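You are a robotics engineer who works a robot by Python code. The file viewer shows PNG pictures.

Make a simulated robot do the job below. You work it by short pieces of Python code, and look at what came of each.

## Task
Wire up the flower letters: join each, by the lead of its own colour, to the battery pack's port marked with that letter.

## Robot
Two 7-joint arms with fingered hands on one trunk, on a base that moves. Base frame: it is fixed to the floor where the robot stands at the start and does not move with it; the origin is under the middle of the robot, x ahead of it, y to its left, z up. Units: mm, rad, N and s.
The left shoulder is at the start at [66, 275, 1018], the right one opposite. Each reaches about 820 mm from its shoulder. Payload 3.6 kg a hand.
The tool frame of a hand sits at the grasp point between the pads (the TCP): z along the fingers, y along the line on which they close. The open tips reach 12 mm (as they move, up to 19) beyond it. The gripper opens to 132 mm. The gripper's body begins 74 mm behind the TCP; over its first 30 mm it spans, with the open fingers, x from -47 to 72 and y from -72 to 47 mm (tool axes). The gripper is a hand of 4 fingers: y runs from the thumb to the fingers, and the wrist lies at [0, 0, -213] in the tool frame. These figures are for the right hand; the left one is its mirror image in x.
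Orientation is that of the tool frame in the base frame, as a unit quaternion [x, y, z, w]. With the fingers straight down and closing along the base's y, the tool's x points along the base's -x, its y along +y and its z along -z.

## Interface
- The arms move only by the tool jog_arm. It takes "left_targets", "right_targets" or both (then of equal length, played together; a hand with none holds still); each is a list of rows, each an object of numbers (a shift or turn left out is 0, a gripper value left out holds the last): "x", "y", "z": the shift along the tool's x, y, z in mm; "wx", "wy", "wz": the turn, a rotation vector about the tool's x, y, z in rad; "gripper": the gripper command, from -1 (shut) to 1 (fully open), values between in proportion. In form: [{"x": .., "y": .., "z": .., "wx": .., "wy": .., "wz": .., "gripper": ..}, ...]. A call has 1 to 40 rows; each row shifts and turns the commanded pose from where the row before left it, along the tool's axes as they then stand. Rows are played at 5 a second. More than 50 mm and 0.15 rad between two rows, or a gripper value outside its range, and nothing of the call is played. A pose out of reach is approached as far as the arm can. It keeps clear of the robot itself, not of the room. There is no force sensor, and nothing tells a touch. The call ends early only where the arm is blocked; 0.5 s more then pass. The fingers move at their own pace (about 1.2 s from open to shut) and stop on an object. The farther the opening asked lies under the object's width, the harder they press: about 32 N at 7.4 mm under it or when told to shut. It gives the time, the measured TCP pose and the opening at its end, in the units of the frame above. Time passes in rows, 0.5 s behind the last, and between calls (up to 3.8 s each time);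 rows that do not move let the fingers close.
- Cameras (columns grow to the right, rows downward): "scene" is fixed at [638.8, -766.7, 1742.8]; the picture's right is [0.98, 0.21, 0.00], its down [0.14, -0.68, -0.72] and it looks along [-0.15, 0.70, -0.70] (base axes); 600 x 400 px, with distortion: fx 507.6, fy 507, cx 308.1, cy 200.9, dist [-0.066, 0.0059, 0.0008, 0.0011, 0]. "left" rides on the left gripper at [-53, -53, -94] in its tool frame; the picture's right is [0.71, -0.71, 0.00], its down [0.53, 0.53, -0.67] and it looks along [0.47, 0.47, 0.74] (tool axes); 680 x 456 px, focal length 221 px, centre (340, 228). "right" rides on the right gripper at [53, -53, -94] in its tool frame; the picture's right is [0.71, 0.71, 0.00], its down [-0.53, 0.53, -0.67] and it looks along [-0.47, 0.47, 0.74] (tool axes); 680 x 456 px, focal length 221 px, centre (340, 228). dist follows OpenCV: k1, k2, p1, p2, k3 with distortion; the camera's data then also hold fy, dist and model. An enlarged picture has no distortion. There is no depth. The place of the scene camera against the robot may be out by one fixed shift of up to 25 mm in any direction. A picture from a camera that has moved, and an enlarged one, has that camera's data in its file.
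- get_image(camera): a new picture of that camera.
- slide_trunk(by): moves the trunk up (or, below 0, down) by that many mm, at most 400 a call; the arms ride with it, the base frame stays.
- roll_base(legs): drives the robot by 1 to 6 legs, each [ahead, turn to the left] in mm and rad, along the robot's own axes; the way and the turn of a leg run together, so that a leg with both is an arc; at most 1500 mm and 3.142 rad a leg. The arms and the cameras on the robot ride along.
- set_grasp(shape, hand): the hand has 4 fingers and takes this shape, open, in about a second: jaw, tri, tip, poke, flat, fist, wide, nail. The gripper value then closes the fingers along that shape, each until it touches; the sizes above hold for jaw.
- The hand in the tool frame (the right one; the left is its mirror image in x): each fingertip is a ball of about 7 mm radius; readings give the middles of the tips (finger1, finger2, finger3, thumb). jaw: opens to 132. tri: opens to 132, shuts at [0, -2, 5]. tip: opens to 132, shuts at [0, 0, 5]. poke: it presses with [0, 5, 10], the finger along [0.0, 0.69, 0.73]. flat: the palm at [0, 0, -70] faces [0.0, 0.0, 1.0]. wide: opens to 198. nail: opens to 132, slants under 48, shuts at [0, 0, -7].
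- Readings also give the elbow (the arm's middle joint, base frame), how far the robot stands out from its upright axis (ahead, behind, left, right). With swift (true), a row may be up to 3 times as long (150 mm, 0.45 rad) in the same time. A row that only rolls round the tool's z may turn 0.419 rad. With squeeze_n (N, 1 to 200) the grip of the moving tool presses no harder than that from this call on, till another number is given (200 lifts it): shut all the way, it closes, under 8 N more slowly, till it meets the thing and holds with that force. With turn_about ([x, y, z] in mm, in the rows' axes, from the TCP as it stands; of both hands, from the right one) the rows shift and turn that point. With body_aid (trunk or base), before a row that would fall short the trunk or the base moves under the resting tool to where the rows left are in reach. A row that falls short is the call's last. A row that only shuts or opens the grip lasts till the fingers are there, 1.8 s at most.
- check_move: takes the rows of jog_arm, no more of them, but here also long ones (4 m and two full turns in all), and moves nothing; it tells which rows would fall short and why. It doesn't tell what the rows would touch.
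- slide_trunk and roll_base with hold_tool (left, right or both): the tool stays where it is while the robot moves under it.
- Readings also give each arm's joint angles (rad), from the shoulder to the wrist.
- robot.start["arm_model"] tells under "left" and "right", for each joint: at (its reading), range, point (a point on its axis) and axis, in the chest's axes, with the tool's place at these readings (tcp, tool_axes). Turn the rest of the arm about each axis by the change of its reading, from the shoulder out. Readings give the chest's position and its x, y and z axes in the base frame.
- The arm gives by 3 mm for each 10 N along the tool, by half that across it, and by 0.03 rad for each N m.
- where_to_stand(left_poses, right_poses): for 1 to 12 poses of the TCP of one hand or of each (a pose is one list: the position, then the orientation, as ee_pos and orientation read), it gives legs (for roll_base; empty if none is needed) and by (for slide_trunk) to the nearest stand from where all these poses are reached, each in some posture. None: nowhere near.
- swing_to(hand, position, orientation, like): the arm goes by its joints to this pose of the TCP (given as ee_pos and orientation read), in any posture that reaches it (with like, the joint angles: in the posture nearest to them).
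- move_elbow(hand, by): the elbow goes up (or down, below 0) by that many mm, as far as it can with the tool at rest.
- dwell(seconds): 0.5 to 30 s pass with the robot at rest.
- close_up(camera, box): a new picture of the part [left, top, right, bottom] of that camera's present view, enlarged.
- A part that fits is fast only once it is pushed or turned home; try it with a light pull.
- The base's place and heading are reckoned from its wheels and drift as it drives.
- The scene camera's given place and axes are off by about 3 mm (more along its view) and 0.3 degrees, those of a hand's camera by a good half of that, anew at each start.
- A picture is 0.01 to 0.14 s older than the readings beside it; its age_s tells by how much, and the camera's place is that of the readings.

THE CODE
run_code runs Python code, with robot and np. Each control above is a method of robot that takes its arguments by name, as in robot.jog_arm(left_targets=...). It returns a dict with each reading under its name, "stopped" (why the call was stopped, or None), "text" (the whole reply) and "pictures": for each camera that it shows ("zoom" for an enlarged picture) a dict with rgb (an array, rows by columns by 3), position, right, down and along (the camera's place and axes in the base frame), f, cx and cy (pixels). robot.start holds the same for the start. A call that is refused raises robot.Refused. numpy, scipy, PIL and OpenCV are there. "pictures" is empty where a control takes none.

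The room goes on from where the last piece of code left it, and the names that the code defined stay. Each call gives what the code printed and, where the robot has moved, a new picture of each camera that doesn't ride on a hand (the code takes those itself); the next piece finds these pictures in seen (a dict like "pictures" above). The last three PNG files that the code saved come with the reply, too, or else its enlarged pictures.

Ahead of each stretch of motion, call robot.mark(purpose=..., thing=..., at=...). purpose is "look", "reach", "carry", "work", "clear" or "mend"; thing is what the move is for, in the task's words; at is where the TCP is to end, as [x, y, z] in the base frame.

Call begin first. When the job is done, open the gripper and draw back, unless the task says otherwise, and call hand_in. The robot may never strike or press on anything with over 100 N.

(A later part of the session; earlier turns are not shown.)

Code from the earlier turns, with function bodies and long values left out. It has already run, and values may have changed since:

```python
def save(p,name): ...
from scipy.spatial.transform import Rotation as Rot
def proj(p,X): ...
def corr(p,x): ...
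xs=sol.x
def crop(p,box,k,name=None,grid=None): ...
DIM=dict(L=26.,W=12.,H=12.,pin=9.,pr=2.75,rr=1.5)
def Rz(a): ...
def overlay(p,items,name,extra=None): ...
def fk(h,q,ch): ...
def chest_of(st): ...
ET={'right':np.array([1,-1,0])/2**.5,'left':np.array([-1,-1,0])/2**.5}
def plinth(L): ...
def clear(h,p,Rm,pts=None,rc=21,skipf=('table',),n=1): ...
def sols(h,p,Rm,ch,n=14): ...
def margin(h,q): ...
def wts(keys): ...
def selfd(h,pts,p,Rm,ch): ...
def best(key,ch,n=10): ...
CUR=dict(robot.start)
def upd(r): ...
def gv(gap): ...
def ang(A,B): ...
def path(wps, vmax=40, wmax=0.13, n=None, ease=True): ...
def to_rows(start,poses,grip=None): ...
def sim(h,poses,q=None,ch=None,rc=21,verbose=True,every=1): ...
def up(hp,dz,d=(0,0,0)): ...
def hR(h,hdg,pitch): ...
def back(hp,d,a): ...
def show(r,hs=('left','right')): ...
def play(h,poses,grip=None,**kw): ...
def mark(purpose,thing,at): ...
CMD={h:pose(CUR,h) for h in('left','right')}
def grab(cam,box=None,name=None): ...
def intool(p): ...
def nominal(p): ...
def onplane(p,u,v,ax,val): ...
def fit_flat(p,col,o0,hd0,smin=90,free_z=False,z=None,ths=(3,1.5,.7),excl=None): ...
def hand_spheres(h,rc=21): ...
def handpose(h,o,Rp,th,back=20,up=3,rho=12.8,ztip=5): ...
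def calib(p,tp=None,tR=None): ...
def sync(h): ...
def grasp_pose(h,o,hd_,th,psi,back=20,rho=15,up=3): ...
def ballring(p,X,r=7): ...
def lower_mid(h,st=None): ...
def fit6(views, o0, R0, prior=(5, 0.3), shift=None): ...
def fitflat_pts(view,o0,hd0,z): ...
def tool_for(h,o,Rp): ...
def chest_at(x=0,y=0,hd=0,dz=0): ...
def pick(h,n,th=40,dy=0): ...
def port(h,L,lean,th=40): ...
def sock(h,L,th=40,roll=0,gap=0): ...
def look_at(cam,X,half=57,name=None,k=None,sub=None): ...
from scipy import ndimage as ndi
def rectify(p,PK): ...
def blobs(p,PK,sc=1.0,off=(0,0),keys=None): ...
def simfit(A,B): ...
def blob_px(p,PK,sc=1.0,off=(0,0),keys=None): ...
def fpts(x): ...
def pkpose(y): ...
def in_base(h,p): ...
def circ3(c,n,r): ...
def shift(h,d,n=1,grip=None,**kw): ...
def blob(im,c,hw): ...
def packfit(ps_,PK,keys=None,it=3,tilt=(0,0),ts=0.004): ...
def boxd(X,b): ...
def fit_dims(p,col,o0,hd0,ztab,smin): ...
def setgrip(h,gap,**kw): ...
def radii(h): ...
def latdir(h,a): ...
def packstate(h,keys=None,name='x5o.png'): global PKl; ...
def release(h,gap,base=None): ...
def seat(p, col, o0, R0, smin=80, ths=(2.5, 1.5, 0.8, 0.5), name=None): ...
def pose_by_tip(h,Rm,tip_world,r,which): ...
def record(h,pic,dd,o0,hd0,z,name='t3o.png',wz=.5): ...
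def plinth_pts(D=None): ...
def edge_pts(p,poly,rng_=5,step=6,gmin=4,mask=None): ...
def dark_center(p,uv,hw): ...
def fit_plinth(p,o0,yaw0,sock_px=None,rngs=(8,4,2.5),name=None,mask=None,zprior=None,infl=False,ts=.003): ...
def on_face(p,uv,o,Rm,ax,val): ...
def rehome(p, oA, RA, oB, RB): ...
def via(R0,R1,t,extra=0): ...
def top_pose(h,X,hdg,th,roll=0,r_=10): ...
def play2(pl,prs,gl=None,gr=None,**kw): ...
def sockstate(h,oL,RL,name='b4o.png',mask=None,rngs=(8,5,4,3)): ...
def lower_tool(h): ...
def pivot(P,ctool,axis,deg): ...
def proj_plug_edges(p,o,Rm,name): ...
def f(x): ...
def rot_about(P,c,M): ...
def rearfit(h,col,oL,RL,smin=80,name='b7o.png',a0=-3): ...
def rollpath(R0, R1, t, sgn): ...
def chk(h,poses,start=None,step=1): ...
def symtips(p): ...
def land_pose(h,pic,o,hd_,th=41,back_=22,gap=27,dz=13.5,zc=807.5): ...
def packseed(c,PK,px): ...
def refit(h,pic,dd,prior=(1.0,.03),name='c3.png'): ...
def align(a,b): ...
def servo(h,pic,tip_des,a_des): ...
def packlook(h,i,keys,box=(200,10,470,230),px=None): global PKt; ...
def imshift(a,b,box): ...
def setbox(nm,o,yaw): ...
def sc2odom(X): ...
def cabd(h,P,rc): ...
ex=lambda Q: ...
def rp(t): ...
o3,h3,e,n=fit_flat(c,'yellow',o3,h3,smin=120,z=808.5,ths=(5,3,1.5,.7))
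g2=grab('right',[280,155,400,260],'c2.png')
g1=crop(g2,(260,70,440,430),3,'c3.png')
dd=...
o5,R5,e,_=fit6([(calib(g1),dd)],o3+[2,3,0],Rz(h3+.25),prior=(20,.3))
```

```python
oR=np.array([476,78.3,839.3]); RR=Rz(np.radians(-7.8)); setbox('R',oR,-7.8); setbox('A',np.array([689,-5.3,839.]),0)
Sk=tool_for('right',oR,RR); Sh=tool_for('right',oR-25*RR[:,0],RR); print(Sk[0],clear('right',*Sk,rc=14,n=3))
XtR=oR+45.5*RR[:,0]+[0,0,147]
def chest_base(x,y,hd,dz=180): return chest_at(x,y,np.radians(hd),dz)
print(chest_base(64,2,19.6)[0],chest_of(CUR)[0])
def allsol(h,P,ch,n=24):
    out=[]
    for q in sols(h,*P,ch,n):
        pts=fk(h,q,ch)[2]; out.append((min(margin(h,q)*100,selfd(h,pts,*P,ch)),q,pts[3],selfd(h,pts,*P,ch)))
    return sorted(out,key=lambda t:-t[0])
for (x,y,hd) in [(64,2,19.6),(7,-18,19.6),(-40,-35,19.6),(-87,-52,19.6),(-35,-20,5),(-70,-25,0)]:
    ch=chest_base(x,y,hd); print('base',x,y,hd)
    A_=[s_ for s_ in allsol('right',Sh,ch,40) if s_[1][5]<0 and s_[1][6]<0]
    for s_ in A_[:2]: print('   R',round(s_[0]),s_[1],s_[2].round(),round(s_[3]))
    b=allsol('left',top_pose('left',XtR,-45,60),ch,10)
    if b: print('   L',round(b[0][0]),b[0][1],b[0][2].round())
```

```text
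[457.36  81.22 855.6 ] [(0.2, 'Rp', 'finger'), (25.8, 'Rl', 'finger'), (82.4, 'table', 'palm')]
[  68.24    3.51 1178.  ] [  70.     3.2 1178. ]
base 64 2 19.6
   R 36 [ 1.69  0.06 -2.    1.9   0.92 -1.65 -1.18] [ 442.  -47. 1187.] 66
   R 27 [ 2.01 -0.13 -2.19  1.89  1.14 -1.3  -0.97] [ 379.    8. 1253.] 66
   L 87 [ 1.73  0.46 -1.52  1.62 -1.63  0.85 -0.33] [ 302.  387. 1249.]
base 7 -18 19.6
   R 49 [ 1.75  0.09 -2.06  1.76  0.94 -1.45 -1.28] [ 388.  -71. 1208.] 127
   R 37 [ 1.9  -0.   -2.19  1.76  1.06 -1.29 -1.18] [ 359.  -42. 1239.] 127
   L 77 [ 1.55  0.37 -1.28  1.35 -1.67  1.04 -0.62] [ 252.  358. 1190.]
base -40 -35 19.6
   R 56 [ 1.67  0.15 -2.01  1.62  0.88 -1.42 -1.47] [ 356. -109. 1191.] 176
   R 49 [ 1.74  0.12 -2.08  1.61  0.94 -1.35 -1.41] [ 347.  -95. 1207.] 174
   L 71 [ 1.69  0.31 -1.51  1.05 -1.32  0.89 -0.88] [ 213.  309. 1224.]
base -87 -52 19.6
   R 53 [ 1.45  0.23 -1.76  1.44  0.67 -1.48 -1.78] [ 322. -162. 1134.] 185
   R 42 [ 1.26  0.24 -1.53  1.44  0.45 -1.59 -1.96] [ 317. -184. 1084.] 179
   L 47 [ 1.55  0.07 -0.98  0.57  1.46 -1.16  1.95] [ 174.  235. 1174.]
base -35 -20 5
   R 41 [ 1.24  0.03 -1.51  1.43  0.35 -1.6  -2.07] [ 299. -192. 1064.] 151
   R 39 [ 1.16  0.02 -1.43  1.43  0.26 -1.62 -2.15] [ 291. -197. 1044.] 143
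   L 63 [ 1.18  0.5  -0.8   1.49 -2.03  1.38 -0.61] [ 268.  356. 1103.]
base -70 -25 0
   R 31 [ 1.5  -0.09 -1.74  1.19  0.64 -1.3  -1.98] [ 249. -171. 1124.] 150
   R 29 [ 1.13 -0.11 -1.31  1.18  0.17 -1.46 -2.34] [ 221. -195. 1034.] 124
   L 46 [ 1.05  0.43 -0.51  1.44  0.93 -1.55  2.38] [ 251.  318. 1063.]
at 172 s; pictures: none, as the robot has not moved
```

```python
C0=CMD['right']; Sh=tool_for('right',oR-27*RR[:,0],RR); print(Sh[0])
W=[C0,(C0[0]+[3,0,25],hR('right',30,42)),(np.array([620,50,935.]),hR('right',38,55)),(np.array([600,120,1015.]),hR('right',38,64)),(np.array([530,160,1025.]),hR('right',30,68)),(np.array([462,150,1000.]),hR('right',20,66)),(np.array([434,112,925.]),hR('right',8,54)),Sh]
pc=path(W); print(len(pc)); sim('right',pc,rc=14); r=chk('right',pc+[Sk])
```

```text
[430.61  84.88 855.6 ]
17
0 [619.39   7.6  836.67] err 0.000 mar 0.60 self 207 elb [ 483. -336. 1092.] (6.2, 'Rp', 'finger') [1.04, 0.87, -1.51, 1.91, 0.19, -1.04, -2.33]
1 [620.12  10.77 866.58] err 0.000 mar 0.55 self 215 elb [ 491. -339. 1121.] (14.5, 'Rl', 'palm') [1.12, 0.92, -1.51, 1.96, 0.34, -1.01, -2.41]
2 [620.08  27.23 900.53] err 0.000 mar 0.45 self 229 elb [ 501. -326. 1159.] (8.6, 'Rl', 'palm') [1.27, 0.93, -1.52, 1.95, 0.61, -0.98, -2.56]
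3 [620.01  48.13 932.09] err 0.000 mar 0.30 self 239 elb [ 508. -304. 1191.] (10.8, 'Rl', 'finger') [1.4, 0.9, -1.52, 1.89, 0.88, -0.99, -2.7]
4 [617.84  69.23 963.39] err 0.000 mar 0.22 self 242 elb [ 511. -281. 1214.] (17.6, 'Rl', 'finger') [1.49, 0.86, -1.5, 1.83, 1.07, -1.04, -2.78]
5 [611.77  92.49 992.57] err 0.000 mar 0.17 self 241 elb [ 512. -256. 1232.] (20.0, 'Rl', 'finger') [1.57, 0.79, -1.47, 1.75, 1.21, -1.1, -2.84]
6 [ 599.97  120.05 1015.02] err 0.000 mar 0.13 self 229 elb [ 510. -224. 1245.] (30.3, 'Rl', 'finger') [1.64, 0.71, -1.45, 1.66, 1.32, -1.18, -2.87]
7 [ 572.5   144.66 1021.85] err 0.000 mar 0.23 self 216 elb [ 505. -191. 1251.] (32.8, 'Rl', 'finger') [1.68, 0.61, -1.44, 1.63, 1.36, -1.25, -2.78]
8 [ 537.94  159.23 1024.86] err 0.000 mar 0.38 self 206 elb [ 499. -168. 1257.] (29.6, 'Rl', 'finger') [1.72, 0.54, -1.43, 1.65, 1.38, -1.32, -2.62]
9 [ 500.79  158.   1019.81] err 0.000 mar 0.60 self 202 elb [ 495. -157. 1260.] (27.3, 'Rl', 'finger') [1.74, 0.51, -1.44, 1.74, 1.36, -1.37, -2.41]
10 [ 467.06  151.77 1004.22] err 0.000 mar 0.59 self 180 elb [ 491. -143. 1257.] (31.5, 'Rl', 'finger') [1.75, 0.46, -1.47, 1.84, 1.3, -1.41, -2.17]
11 [447.4  138.15 976.45] err 0.000 mar 0.54 self 145 elb [ 489. -130. 1247.] (32.2, 'Rl', 'finger') [1.73, 0.41, -1.54, 1.94, 1.2, -1.46, -1.92]
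12 [437.14 121.44 944.68] err 0.000 mar 0.47 self 115 elb [ 485. -116. 1229.] (42.4, 'Rl', 'finger') [1.71, 0.35, -1.63, 2.0, 1.06, -1.53, -1.7]
13 [433.01 106.68 912.7 ] err 0.000 mar 0.39 self 93 elb [ 478. -100. 1206.] (47.4, 'Rl', 'finger') [1.66, 0.28, -1.73, 2.01, 0.95, -1.62, -1.52]
14 [431.16  94.15 881.55] err 0.000 mar 0.30 self 75 elb [ 468.  -82. 1179.] (36.7, 'Rp', 'finger') [1.61, 0.19, -1.82, 1.97, 0.87, -1.7, -1.37]
15 [430.66  87.47 863.19] err 0.000 mar 0.25 self 66 elb [ 460.  -72. 1161.] (28.0, 'Rp', 'finger') [1.57, 0.13, -1.88, 1.93, 0.83, -1.75, -1.3]
16 [430.61  84.88 855.6 ] err 0.000 mar 0.23 self 63 elb [ 456.  -69. 1153.] (26.4, 'Rp', 'finger') [1.56, 0.11, -1.9, 1.91, 0.82, -1.78, -1.27]
every row is in reach
right fingertips at the last pose, as now bent (base frame): [[465.0, 73.0, 859.0], [455.0, 70.0, 845.0], [455.0, 91.0, 845.0], [465.0, 86.0, 859.0]]
at 172 s; pictures: scene
```

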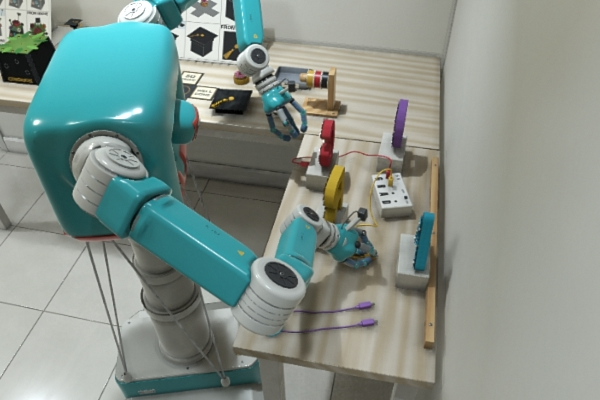

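```python
W=[C0,(C0[0]+[5,0,25],hR('right',30,42)),(np.array([632,48,935.]),hR('right',38,55)),(np.array([606,122,1015.]),hR('right',38,64)),(np.array([530,160,1025.]),hR('right',30,68)),(np.array([462,150,1000.]),hR('right',20,66)),(np.array([434,112,925.]),hR('right',8,54)),Sh]
pc=path(W,vmax=32); print(len(pc),[clear('right',*P,rc=14)[0] for P in pc]); chk('right',pc)
mark('carry','yellow lead plug to the socket of letter R',Sk[0])
k1=int(np.argmin([np.linalg.norm(P[0]-[585,140,1020]) for P in pc]))+1
play('right',pc[:k1])
g4=grab('right',None,'c2.png'); s=grab('scene',[260,90,440,270],'s1.png'); pL=grab('left',None,'c1.png')
```

```text
20 [6.0, 17.3, 17.4, 19.9, 23.5, 28.6, 26.7, 33.6, 33.8, 30.7, 29.7, 27.0, 31.9, 30.0, 36.5, 43.9, 47.8, 36.2, 28.0, 26.4]
every row is in reach
right fingertips at the last pose, as now bent (base frame): [[438.0, 77.0, 859.0], [429.0, 74.0, 845.0], [429.0, 94.0, 844.0], [438.0, 90.0, 859.0]]
9 rows; off [-2.58  1.07  2.01] rot mrad [ 2.51 -1.1   1.79]
stopped: None t 174.2
right [590.7, 135.3, 1020.9] [0.974, -0.066, 0.163, -0.141] gap 6.3 
  tips [[9.7, -0.6, 4.5], [0.7, 14.3, 7.3], [-13.0, -0.2, 6.0], [-0.2, -9.2, 5.6]] 
  q [1.663, 0.656, -1.435, 1.625, 1.351, -1.215, -2.852] elbow [508.1, -204.3, 1250.6]
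chest [70.2, 2.9, 1178.0] [0.9412, 0.3373, -0.0202] [64.3, 2.1, 0.342]
at 175 s; pictures: scene, c2.png, s1.png, c1.png
```

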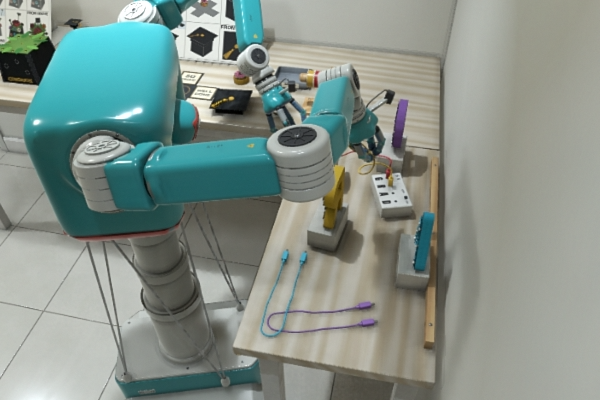

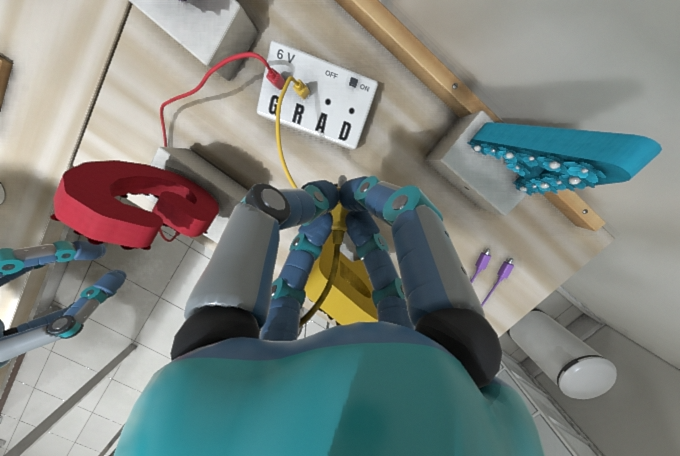

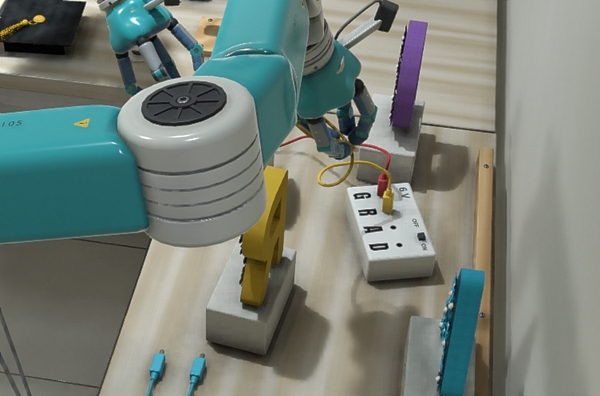

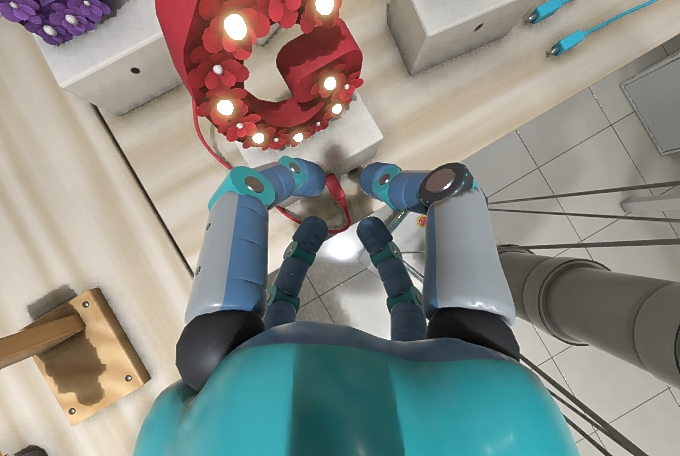

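```python
k2=int(np.argmin([np.linalg.norm(P[0]-[447,138,976]) for P in pc]))+1
play('right',pc[k1:k2])
g4=grab('right',None,'c2.png'); s=grab('scene',[260,90,440,270],'s1.png'); pL=grab('left',None,'c1.png')
```

```text
6 rows; off [-1.53 -1.45  0.65] rot mrad [ 5.87 -3.94 -0.31]
stopped: None t 176.2
right [441.4, 130.7, 965.9] [0.931, -0.262, 0.221, -0.126] gap 6.3 
  tips [[9.7, -0.6, 4.5], [0.3, 12.2, 7.2], [-13.0, -0.2, 6.0], [-0.2, -9.2, 5.6]] 
  q [1.707, 0.398, -1.546, 1.981, 1.133, -1.513, -1.829] elbow [490.1, -127.2, 1235.1]
chest [70.0, 3.3, 1178.0] [0.9412, 0.3373, -0.0203] [64.3, 2.1, 0.342]
at 176 s; pictures: scene, c2.png, s1.png, c1.png
```

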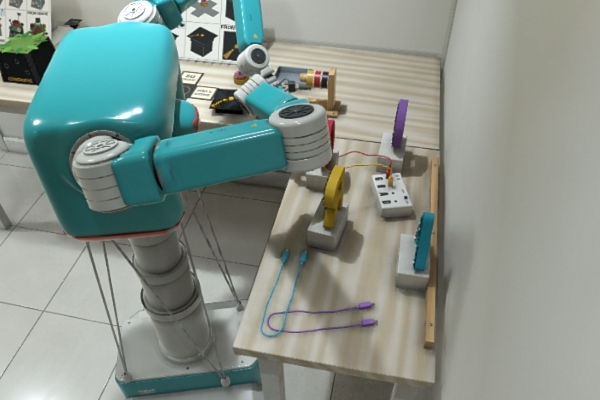

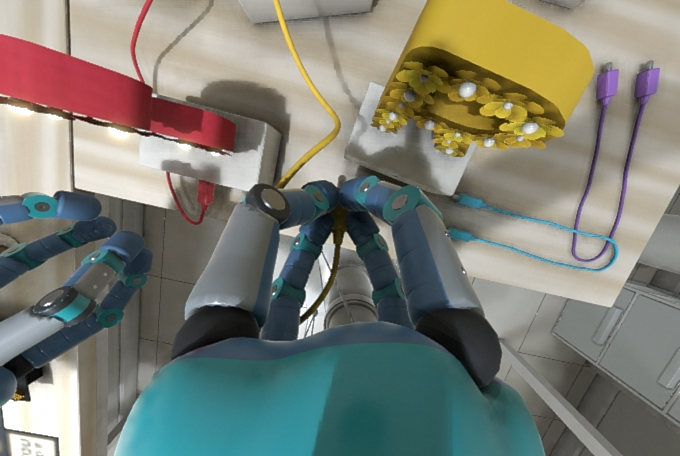

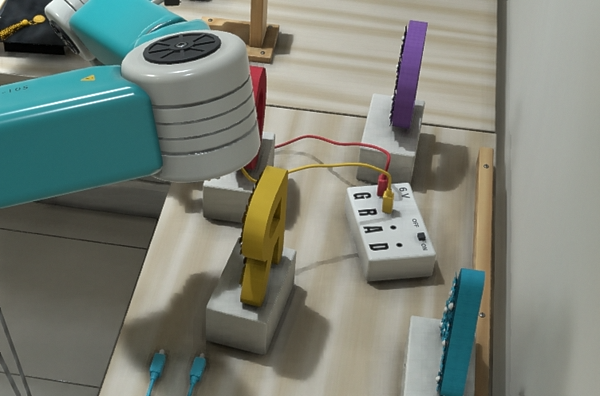

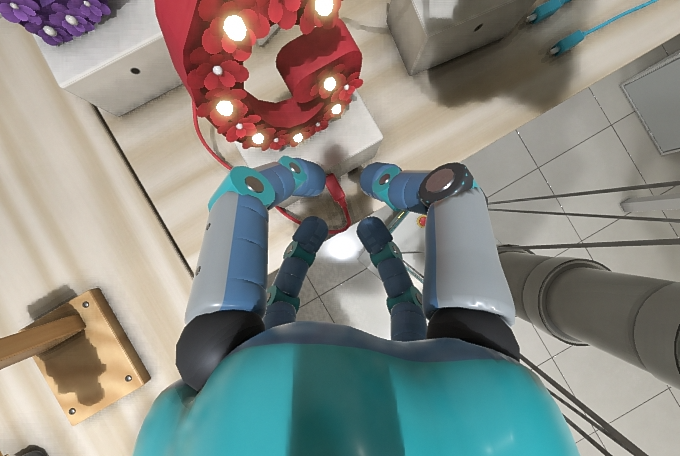

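```python
g4=grab('right'); cg=calib(g4)
v=grab('right',[335,0,605,200],'c3.png'); cv=calib(v)
o_,R_=fit_plinth(cv,oR+[-1,-1,0],np.radians(-7.8),None,rngs=(10,6,3),name='cR.png',zprior=839.6)
for uv in[(412,47),(440,46),(470,52),(500,62),(540,85)]:
    print(uv,on_face(cg,uv,o_,R_,0,34))
XtR=oR+45.5*RR[:,0]+5*RR[:,1]+[0,0,147]
L0=CMD['left']
for rl in(0,90,-90):
  for hd_ in(-45,-60):
    Tp=top_pose('left',XtR,hd_,58,rl,r_=11); Th=up(Tp,14)
    def rp(t): return rollpath(L0[1],Th[1],t,0)[0]
    W=[L0,(np.array([392,262,1000.]),rp(.25)),(np.array([440,190,1045.]),rp(.6)),(Th[0]+[-14,18,18],rp(.95)),Th]
    pl=path(W); q_,w_=sim('left',pl,rc=12,verbose=False); print(rl,hd_,len(pl),q_,w_,'cam dir',Tp[1]@ET['left']); chk('left',pl+[up(Tp,-8)])
```

```text
plinth [477.51, 77.23, 839.59] yaw -6.99 tilt [0.46 0.42] infl -0.00 n 70 med res 0.28
(412, 47) [ 34.    45.78 142.77]
(440, 46) [ 34.    36.72 149.67]
(470, 52) [ 34.    26.39 153.09]
(500, 62) [ 34.    15.35 154.62]
(540, 85) [ 34.    -3.32 152.42]
0 -45 11 [ 2.45  0.16 -2.44  1.64  0.78  0.26 -2.05] (10.8, 'Rl', 'finger') cam dir [ 0.6  -0.6   0.53]
left hand would fall short: row 12 (row 12: the arm would meet the other arm; short by 7.0 mm and 0.0 rad; the last pose is in reach with the trunk moved by -50.0 mm; with body_aid the robot looks for a place from which the rows are in reach)
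left fingertips at the last pose, as now bent (base frame): [[548.0, 74.0, 997.0], [530.0, 92.0, 980.0], [507.0, 71.0, 981.0], [526.0, 52.0, 997.0]]
0 -60 11 [ 2.36  0.22 -2.41  1.56  0.57  0.41 -2.15] (10.8, 'Rl', 'finger') cam dir [ 0.42 -0.73  0.53]
left hand would fall short: row 12 (row 12: the arm would meet the robot's body; short by 5.0 mm and 0.0 rad; the last pose is in reach with the trunk moved by -50.0 mm; with body_aid the robot looks for a place from which the rows are in reach)
left fingertips at the last pose, as now bent (base frame): [[546.0, 68.0, 997.0], [533.0, 90.0, 980.0], [506.0, 75.0, 981.0], [519.0, 52.0, 997.0]]
90 -45 16 [ 2.35  0.27 -2.29  1.65 -0.07  0.2  -2.9 ] (10.8, 'Rl', 'finger') cam dir [-0.71 -0.71  0.  ]
left hand would fall short: row 10, 11, 12, 13, 14, 15, 16, 17 (row 10: the arm would meet the other arm; short by 10.0 mm and 0.052 rad; the last pose is in reach with the trunk moved by -150.0 mm; with body_aid the robot looks for a place from which the rows are in reach)
left fingertips at the last pose, as now bent (base frame): [[526.0, 52.0, 998.0], [548.0, 74.0, 997.0], [529.0, 93.0, 981.0], [507.0, 71.0, 981.0]]
90 -60 18 [ 2.18  0.38 -2.13  1.57 -0.35  0.38 -3.  ] (10.8, 'Rl', 'finger') cam dir [-0.87 -0.5   0.  ]
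left hand would fall short: row 12, 13, 14, 15, 16, 17, 18, 19 (row 12: the arm would meet the other arm; short by 15.0 mm and 0.087 rad; the last pose is in reach with the trunk moved by -50.0 mm; with body_aid the robot looks for a place from which the rows are in reach)
left fingertips at the last pose, as now bent (base frame): [[519.0, 52.0, 997.0], [547.0, 67.0, 996.0], [533.0, 91.0, 981.0], [506.0, 75.0, 981.0]]
-90 -45 13 [ 2.53  0.05 -2.57  1.64  1.15  0.38 -0.75] (10.8, 'Rl', 'finger') cam dir [0.71 0.71 0.  ]
left hand would fall short: row 14 (row 14: the arm would meet the other arm; short by 5.0 mm and 0.0 rad; the last pose is in reach with the trunk moved by -50.0 mm; with body_aid the robot looks for a place from which the rows are in reach)
left fingertips at the last pose, as now bent (base frame): [[529.0, 93.0, 981.0], [508.0, 70.0, 980.0], [526.0, 52.0, 997.0], [548.0, 74.0, 997.0]]
-90 -60 12 [ 2.45  0.09 -2.57  1.55  0.96  0.53 -0.85] (10.8, 'Rl', 'finger') cam dir [0.87 0.5  0.  ]
every row is in reach
left fingertips at the last pose, as now bent (base frame): [[533.0, 91.0, 981.0], [506.0, 75.0, 980.0], [519.0, 52.0, 998.0], [546.0, 68.0, 998.0]]
at 176 s; pictures: scene, c3.png, cR.png
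```

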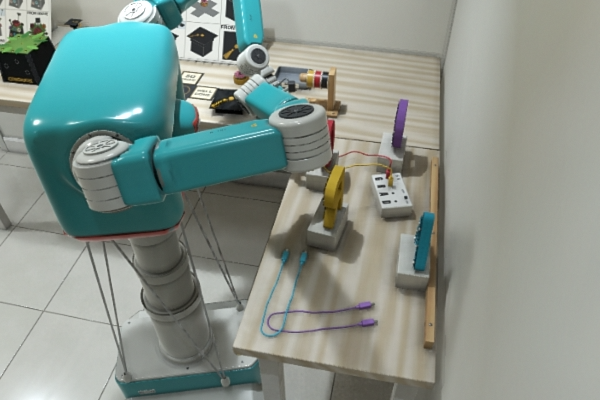

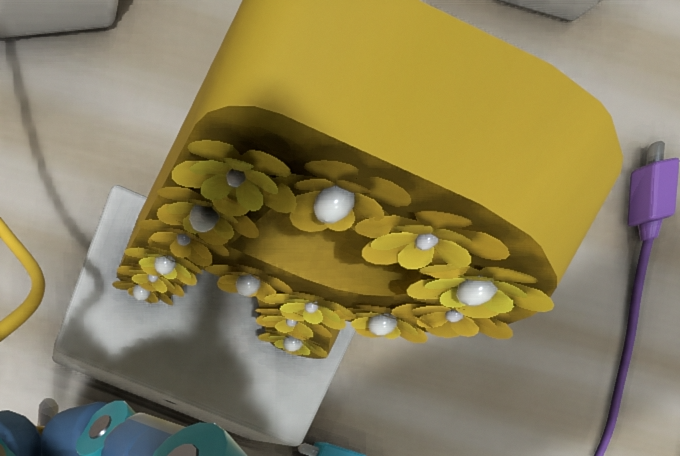

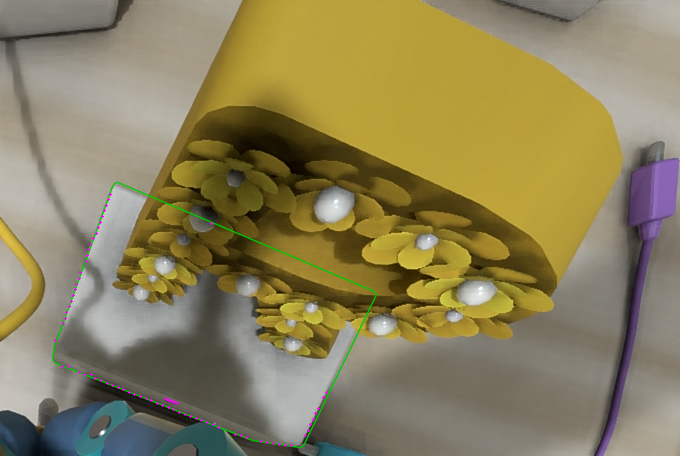

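```python
for uv in[(215,108),(255,107),(330,137),(400,170),(480,208),(520,232)]:
    print(uv,on_face(cv,uv,o_,R_,0,34),on_face(cv,uv,o_,R_,2,147))
oR=np.array([477.5,77.8,839.4]); RR=Rz(np.radians(-7.2)); setbox('R',oR,-7.2)
Sh=tool_for('right',oR-24*RR[:,0],RR)
pc2=path([CMD['right'],(np.array([435,110,922.]),hR('right',8,54)),Sh],vmax=32); print([clear('right',*P,rc=14)[0] for P in pc2])
play('right',pc2)
g4=grab('right',None,'c2.png'); g2=grab('right',[280,135,400,260],'c3.png')
```

```text
(215, 108) [ 34.    44.58 143.33] [ 31.89  44.93 147.  ]
(255, 107) [ 34.    38.8  147.63] [ 34.38  38.7  147.  ]
(330, 137) [ 34.    25.26 148.39] [ 34.84  24.85 147.  ]
(400, 170) [ 34.    11.71 148.  ] [ 34.61  11.26 147.  ]
(480, 208) [ 34.    -4.39 147.49] [ 34.29  -4.69 147.  ]
(520, 232) [ 34.   -13.92 146.05] [ 33.44 -13.27 147.  ]
[40.4, 45.0, 46.8, 33.4, 25.0, 23.4]
6 rows; off [-1.52 -1.13  2.2 ] rot mrad [ 5.91 -2.99  1.81]
stopped: None t 177.9
right [433.5, 82.4, 857.9] [0.839, -0.352, 0.383, -0.16] gap 6.3 
  tips [[9.7, -0.6, 4.5], [0.3, 12.2, 7.2], [-13.0, -0.2, 6.0], [-0.2, -9.2, 5.6]] 
  q [1.538, 0.133, -1.89, 1.932, 0.78, -1.794, -1.295] elbow [460.3, -77.1, 1151.0]
chest [69.9, 3.2, 1178.0] [0.9412, 0.3373, -0.0201] [64.3, 2.1, 0.342]
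at 178 s; pictures: scene, c2.png, c3.png
```

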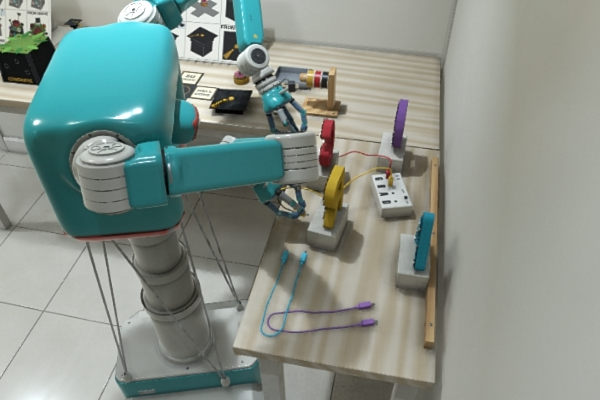

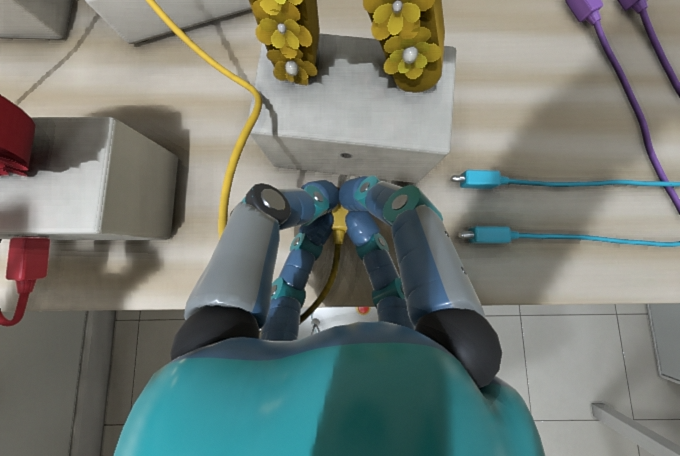

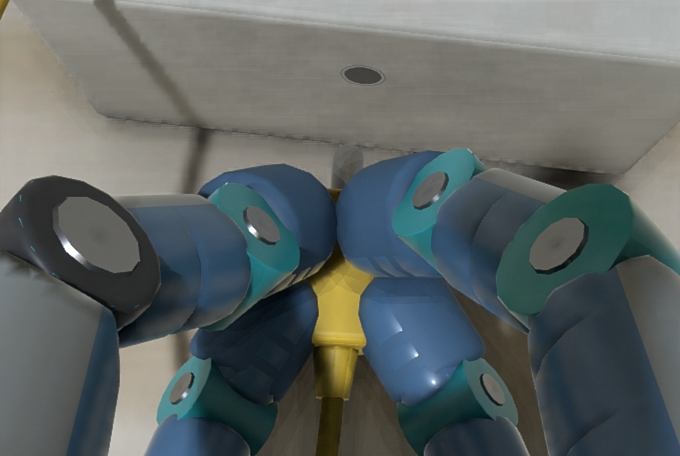

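```python
g2=grab('right',[280,155,400,260],'c2.png'); g1=crop(g2,(260,70,440,430),3,'c3.png')
s=grab('scene',[270,190,330,230],'s1.png'); print(CUR['right_fingertips'])
```

```text
[[9.7, -0.6, 4.5], [0.3, 12.2, 7.2], [-13.0, -0.2, 6.0], [-0.2, -9.2, 5.6]]
at 178 s; pictures: c2.png, c3.png, s1.png
```

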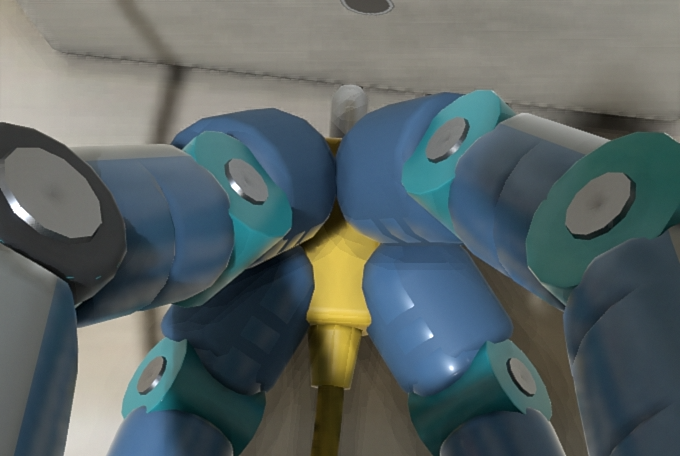

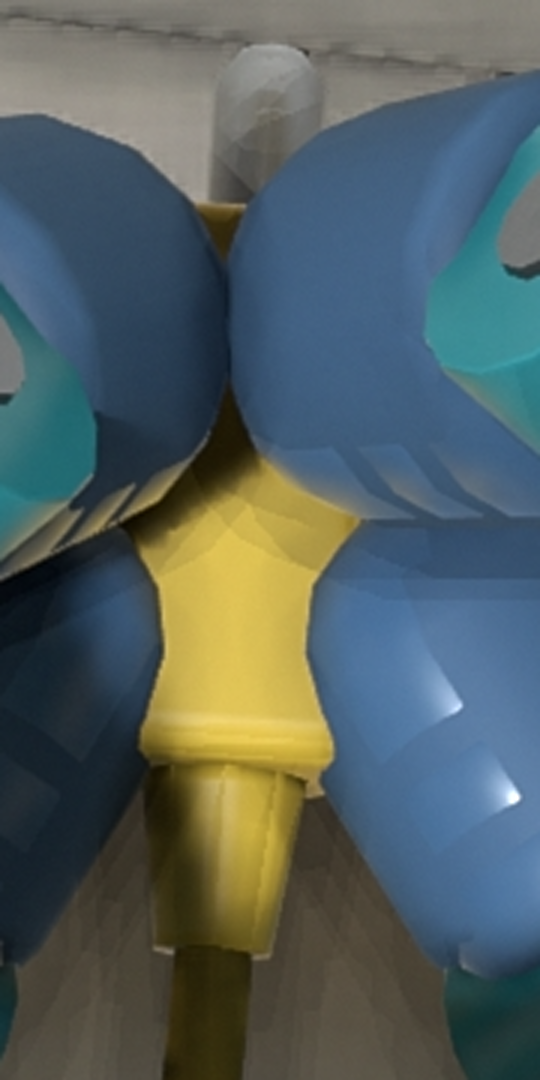

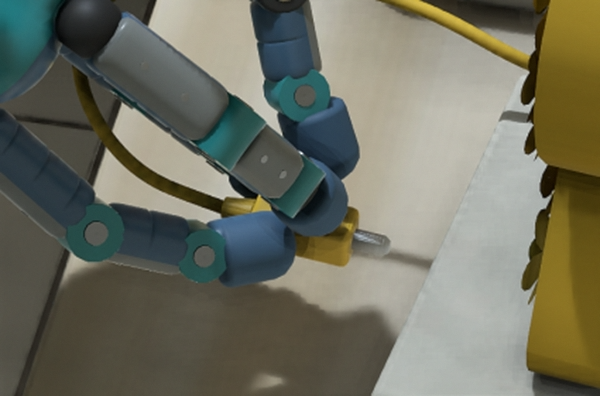

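```python
dd={'pin':[(211,195),(214,140),(217,95),(272,43),(325,100),(324,122)],'body':[(205,203),(235,204)],'cone':[(144,800),(148,870),(153,940),(300,800),(286,875),(273,945),(160,953),(262,958)]}
refit('right',g1,dd,prior=(1.5,.06),name='c3.png')
a4=grab('right',[230,20,470,200]); ca=calib(a4)
def darkblob(p,uv,r=14,th=None):
    im=np.asarray(p['rgb']).astype(np.float32).mean(-1); u,v=int(round(uv[0])),int(round(uv[1])); sub=im[v-r:v+r+1,u-int(r*1.6):u+int(r*1.6)+1]
    t=(np.median(sub)+sub.min())/2 if th is None else th; lab,n=ndi.label(sub<t); k=lab[np.unravel_index(ndi.gaussian_filter(sub,1.5).argmin(),sub.shape)]
    yy,xx=np.nonzero(lab==k); return np.array([xx.mean()+u-int(r*1.6),yy.mean()+v-r])
spx=darkblob(ca,proj(ca,oR)); print(spx,proj(ca,oR))
oL,RL=fit_plinth(ca,oR,np.radians(-7.2),spx,rngs=(8,5,3),name='cR.png')
o,Rm=in_base('right',a4); print('tip-socket',RL.T@(o+9.7*Rm[:,0]-oL),'axis',RL.T@Rm[:,0])
s=grab('scene',[280,190,355,255]); cs=corr(s,xs); sh=np.array([1.2,2.2,-2.])
overlay(cs,[(o+sh,Rm,DIM)],'s1.png',[hullpts for hullpts in [np.array([oL+sh+RL@np.array(v_) for v_ in [(0,-60,17.2),(0,60,17.2),(70,60,17.2),(70,-60,17.2)]]),np.array([oL+sh+RL@np.array(v_) for v_ in [(0,-60,17.2),(0,-60,-37.8),(70,-60,-37.8),(70,-60,17.2)]])]])
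```

```text
refit shift [ 0.05 -0.27  1.29] rot deg [7.94 2.99 2.49] res 0.13
[330.17 343.4 ] [328.83 337.62]
plinth [476.92, 77.39, 837.99] yaw -7.16 tilt [-0.72 -1.47] infl -0.00 n 174 med res 0.27
tip-socket [-15.11   0.5    3.49] axis [ 1.    0.05 -0.05]
at 178 s; pictures: c3.png, cR.png, s1.png
```

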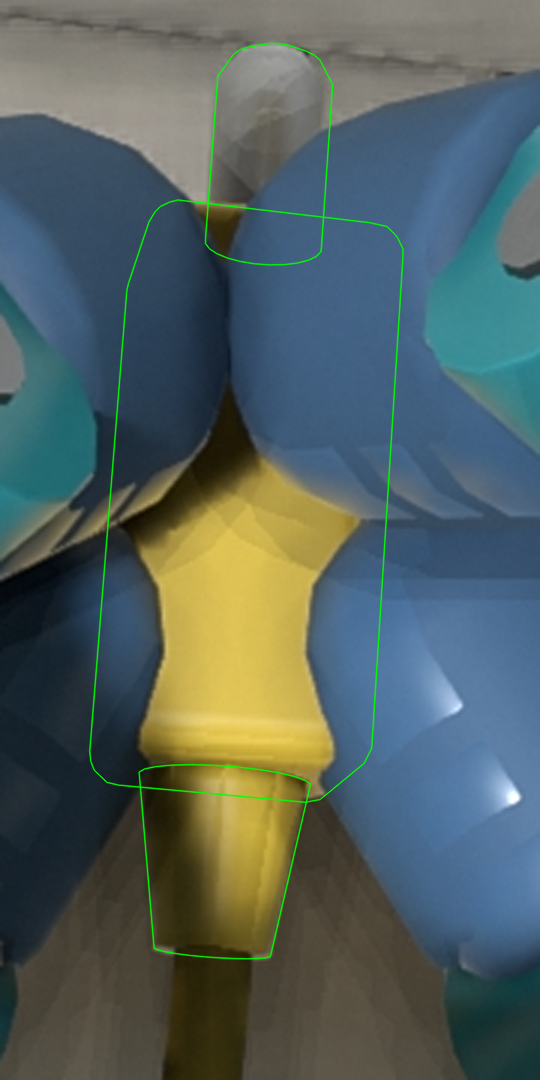

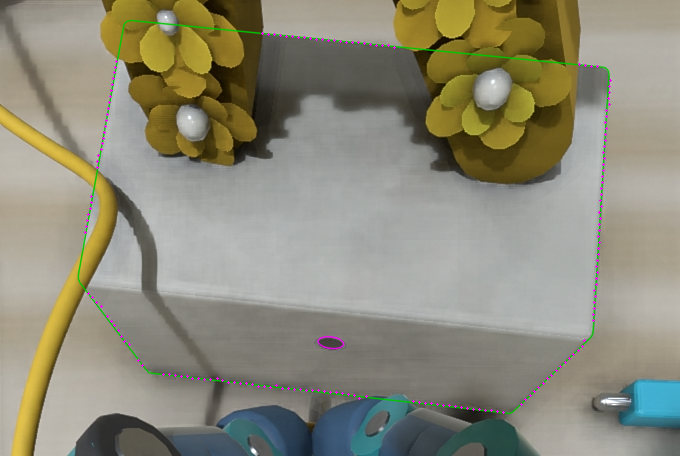

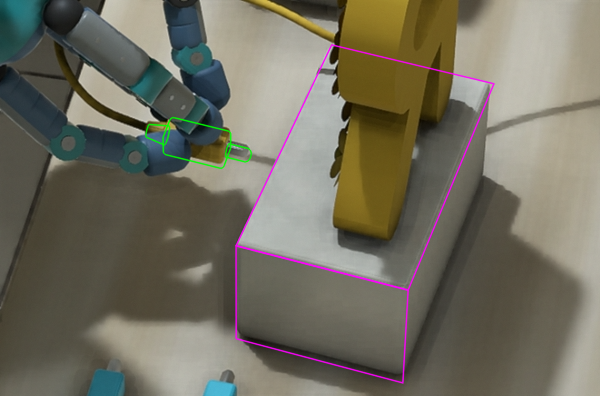

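```python
s=grab('scene',[295,195,360,255]); cs=corr(s,xs)
oS,RS=fit_plinth(cs,oL+sh,np.radians(-6.5),None,rngs=(6,4,2.5),name='cR.png',ts=.001,zprior=837.)
s2=grab('scene',[286,206,313,224]); cs2=corr(s2,xs)
def toS(X): return oS+RS@(RL.T@(X-oL))
o,Rm=in_base('right',a4)
overlay(cs2,[(toS(o),RS@RL.T@Rm,DIM)],'s1.png'); save(s2,'s2.png')
```

```text
plinth [477.17, 80.68, 836.99] yaw -6.65 tilt [-0.03  0.33] infl -0.01 n 130 med res 0.24
at 178 s; pictures: cR.png, s1.png, s2.png
```

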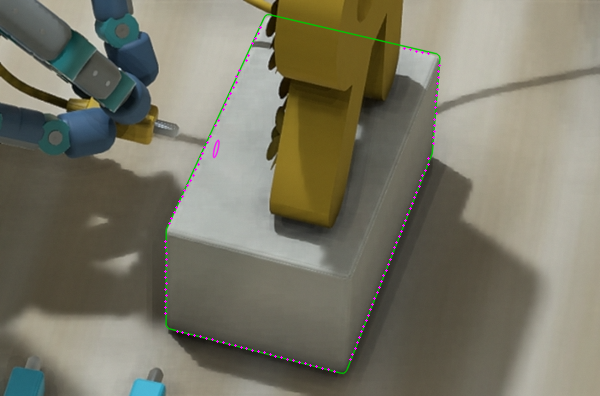

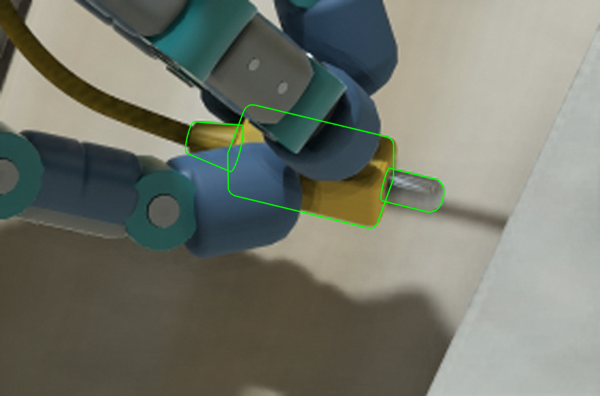

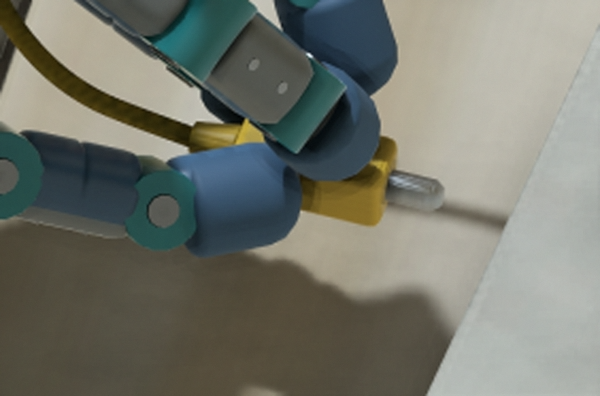

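```python
XtR=oR+45.5*RR[:,0]+12*RR[:,1]+[0,0,147.5]; print(XtR)
L0=CMD['left']; opts={}
for rl,hd_,th in((0,-50,56),(0,-60,56),(-90,-60,56),(-90,-70,56),(-90,-60,50)):
    Tp=top_pose('left',XtR,hd_,th,rl,r_=11); Th=up(Tp,12)
    def rp(t): return rollpath(L0[1],Th[1],t,0)[0]
    W=[L0,(np.array([392,262,1000.]),rp(.25)),(np.array([440,195,1040.]),rp(.6)),(Th[0]+[-14,20,18],rp(.95)),Th]
    pl=path(W); q_,w_=sim('left',pl,rc=12,verbose=False); print(rl,hd_,th,len(pl),q_,[clear('left',*P,rc=14)[0] for P in pl]); chk('left',pl+[up(Tp,-9)]); opts[rl,hd_,th]=(pl,Tp)
```

```text
[524.15  84.   986.9 ]
0 -50 56 10 [ 2.37  0.24 -2.4   1.64  0.68  0.26 -2.13] [39.9, 36.0, 37.9, 40.0, 44.9, 58.8, 43.4, 26.9, 15.3, 8.5]
every row is in reach
left fingertips at the last pose, as now bent (base frame): [[550.0, 79.0, 998.0], [533.0, 98.0, 979.0], [509.0, 79.0, 980.0], [526.0, 59.0, 998.0]]
0 -60 56 10 [ 2.32  0.27 -2.38  1.58  0.55  0.38 -2.19] [39.8, 35.7, 37.9, 39.5, 44.4, 59.2, 42.5, 26.9, 15.3, 8.5]
every row is in reach
left fingertips at the last pose, as now bent (base frame): [[549.0, 75.0, 998.0], [536.0, 97.0, 980.0], [509.0, 82.0, 980.0], [522.0, 60.0, 998.0]]
-90 -60 56 12 [ 2.43  0.13 -2.57  1.57  1.02  0.52 -0.94] [40.1, 36.8, 36.2, 36.7, 39.5, 48.7, 56.7, 63.8, 41.6, 27.3, 15.0, 8.5]
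every row is in reach
left fingertips at the last pose, as now bent (base frame): [[536.0, 97.0, 980.0], [509.0, 81.0, 979.0], [522.0, 60.0, 998.0], [548.0, 75.0, 998.0]]
-90 -70 56 11 [ 2.37  0.14 -2.57  1.48  0.88  0.64 -0.98] [39.8, 35.7, 36.2, 36.8, 44.1, 52.8, 64.4, 42.4, 27.6, 15.3, 8.5]
every row is in reach
left fingertips at the last pose, as now bent (base frame): [[538.0, 95.0, 980.0], [508.0, 84.0, 980.0], [517.0, 61.0, 998.0], [546.0, 71.0, 998.0]]
-90 -60 50 12 [ 2.37  0.21 -2.51  1.63  1.17  0.46 -1.18] [40.1, 36.9, 36.3, 36.7, 39.5, 48.3, 55.4, 65.4, 41.8, 27.2, 14.8, 8.3]
every row is in reach
left fingertips at the last pose, as now bent (base frame): [[536.0, 97.0, 980.0], [509.0, 81.0, 979.0], [521.0, 61.0, 1000.0], [548.0, 76.0, 1000.0]]
at 178 s; pictures: scene
```

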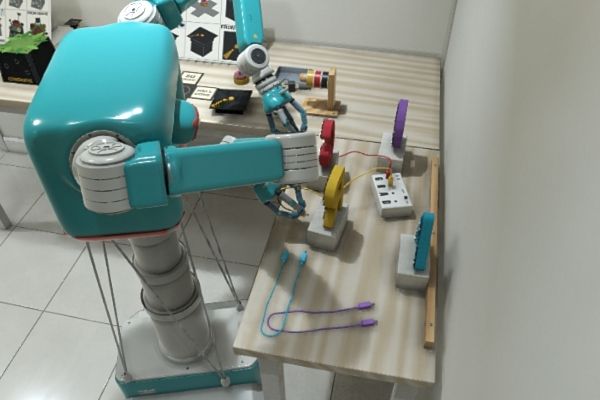

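```python
pl,Tp=opts[0,-50,56]
mark('reach','top of letter R, to steady it',Tp[0])
play('left',pl,gv(8))
pL=grab('left',[240,120,440,300]); c=calib(pL)
top=np.array([oR+RR@np.array(v_) for v_ in[(34,38,147.5),(57,38,147.5),(57,-10,147.5),(34,-10,147.5)]])
overlay(c,[],'c1.png',[top]+[ballring(c,pL['tp']+pL['tR']@t) for t in pL['tips']])
s=grab('scene',[300,130,390,200],'s1.png'); print('lower mid',RR.T@(lower_mid('left')-oR))
```

```text
10 rows; off [-0.89  2.5  -0.09] rot mrad [-1.33 -0.72  1.36]
stopped: None t 180.5
left [525.6, 83.7, 1014.3] [0.041, 0.955, -0.216, 0.198] gap 8.9 
  tips [[-9.7, -0.1, 6.2], [-0.2, 10.4, 4.8], [10.9, 0.1, 5.3], [-0.1, -10.6, 5.2]] 
  q [2.361, 0.265, -2.374, 1.656, 0.592, 0.236, -2.058] elbow [261.9, 267.3, 1395.6]
chest [69.9, 3.0, 1178.3] [0.9412, 0.3372, -0.02] [64.3, 2.1, 0.342]
lower mid [ 44.45  14.12 166.52]
at 181 s; pictures: scene, c1.png, s1.png
```

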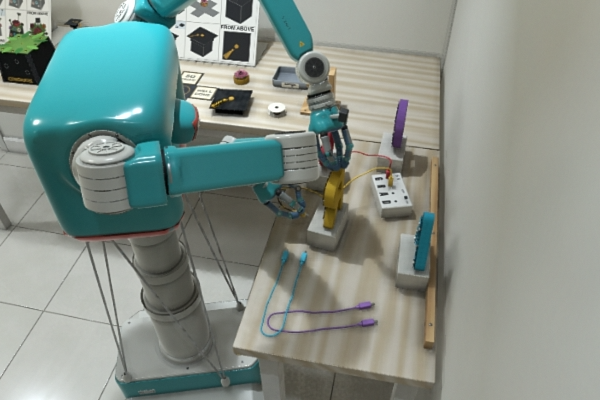

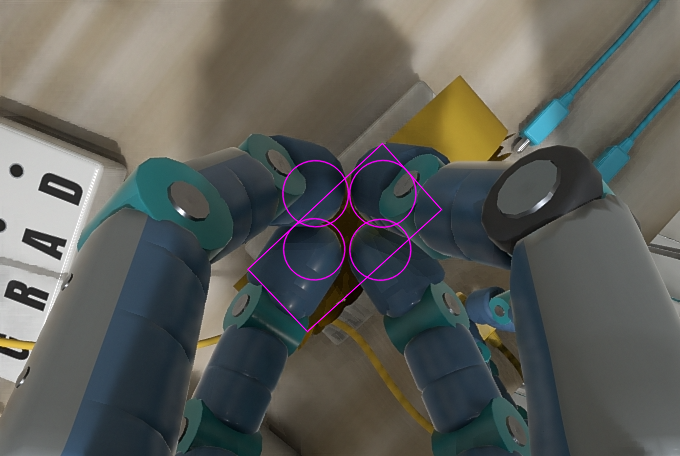

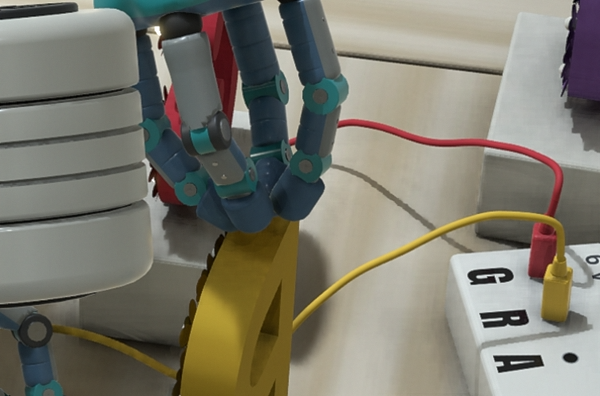

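```python
a_=RL[:,0].copy(); a_[2]=0; a_/=np.linalg.norm(a_)
T=servo('right',a4,oL-4.5*a_,a_); print(T[0]-CMD['right'][0])
Lp=(Tp[0]+[1,-1,-7.5],Tp[1]); L0=CMD['left']
pl=[(Tp[0]+[1,-1,z_],Tp[1]) for z_ in(4,-1,-4.5,-7.5)]
pr=path([CMD['right'],T],n=4,ease=False)
mark('work','yellow lead plug into the socket of letter R (left hand steadies R)',T[0]+14*a_)
play2(pl,pr)
upd(robot.dwell(seconds=.5))
def socklook(h,box=(215,40,485,230),zb=(280,150,400,255)):
    global oL,RL
    a4=grab(h,box); ca=calib(a4)
    oL,RL=fit_plinth(ca,oL,np.arctan2(RL[1,0],RL[0,0]),None,rngs=(8,5,3),name='cR.png')
    o,Rm=in_base(h,a4); print('tip-socket',RL.T@(o+9.7*Rm[:,0]-oL),'axis',RL.T@Rm[:,0])
    a6=grab(h,zb); overlay(calib(a6),[(o,Rm,DIM)],'c3.png',[circ3(oL,RL[:,0],3.3)]); return a4,a6
def sidelook(h,pic,b1=(295,195,360,255),b2=(292,206,319,224),z=837.):
    global oS,RS
    s=grab('scene',b1); oS,RS=fit_plinth(corr(s,xs),oS,np.arctan2(RS[1,0],RS[0,0]),None,rngs=(6,4,2.5),ts=.001,zprior=z)
    s2=grab('scene',b2); o,Rm=in_base(h,pic); overlay(corr(s2,xs),[(oS+RS@(RL.T@(o-oL)),RS@RL.T@Rm,DIM)],'s1.png',[circ3(oS,RS[:,0],3.3)]); return s2
a4,a6=socklook('right'); s2=sidelook('right',a4)
```

```text
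[ 9.9  -0.34 -4.81]
left off [1.01 1.8  3.51]
right off [ 0.28 -0.99  1.31]
stopped: None t 181.8
left [528.5, 82.0, 998.4] [0.04, 0.955, -0.216, 0.2] gap 8.6 
  tips [[-9.7, -0.1, 6.2], [0.2, 8.0, 4.4], [8.8, 0.0, 3.3], [-0.1, -10.6, 5.2]] 
  q [2.32, 0.253, -2.361, 1.639, 0.583, 0.204, -2.07] elbow [271.4, 268.1, 1384.7]
right [445.2, 82.2, 852.2] [0.822, -0.367, 0.407, -0.153] gap 6.3 
  tips [[9.7, -0.6, 4.5], [0.3, 12.2, 7.2], [-13.0, -0.2, 6.0], [-0.2, -9.2, 5.6]] 
  q [1.578, 0.089, -1.948, 1.864, 0.833, -1.768, -1.241] elbow [451.3, -63.2, 1156.2]
chest [69.0, 2.6, 1178.5] [0.9412, 0.3372, -0.0196] [64.3, 2.1, 0.342]
plinth [477.56, 77.78, 838.42] yaw -7.37 tilt [ 0.73 -0.26] infl -0.00 n 127 med res 0.23
tip-socket [-3.65 -0.25 -1.45] axis [ 1.  0. -0.]
plinth [477.19, 80.72, 836.99] yaw -6.66 tilt [0.02 0.44] infl -0.02 n 128 med res 0.27
at 182 s; pictures: scene, cR.png, c3.png, s1.png
```

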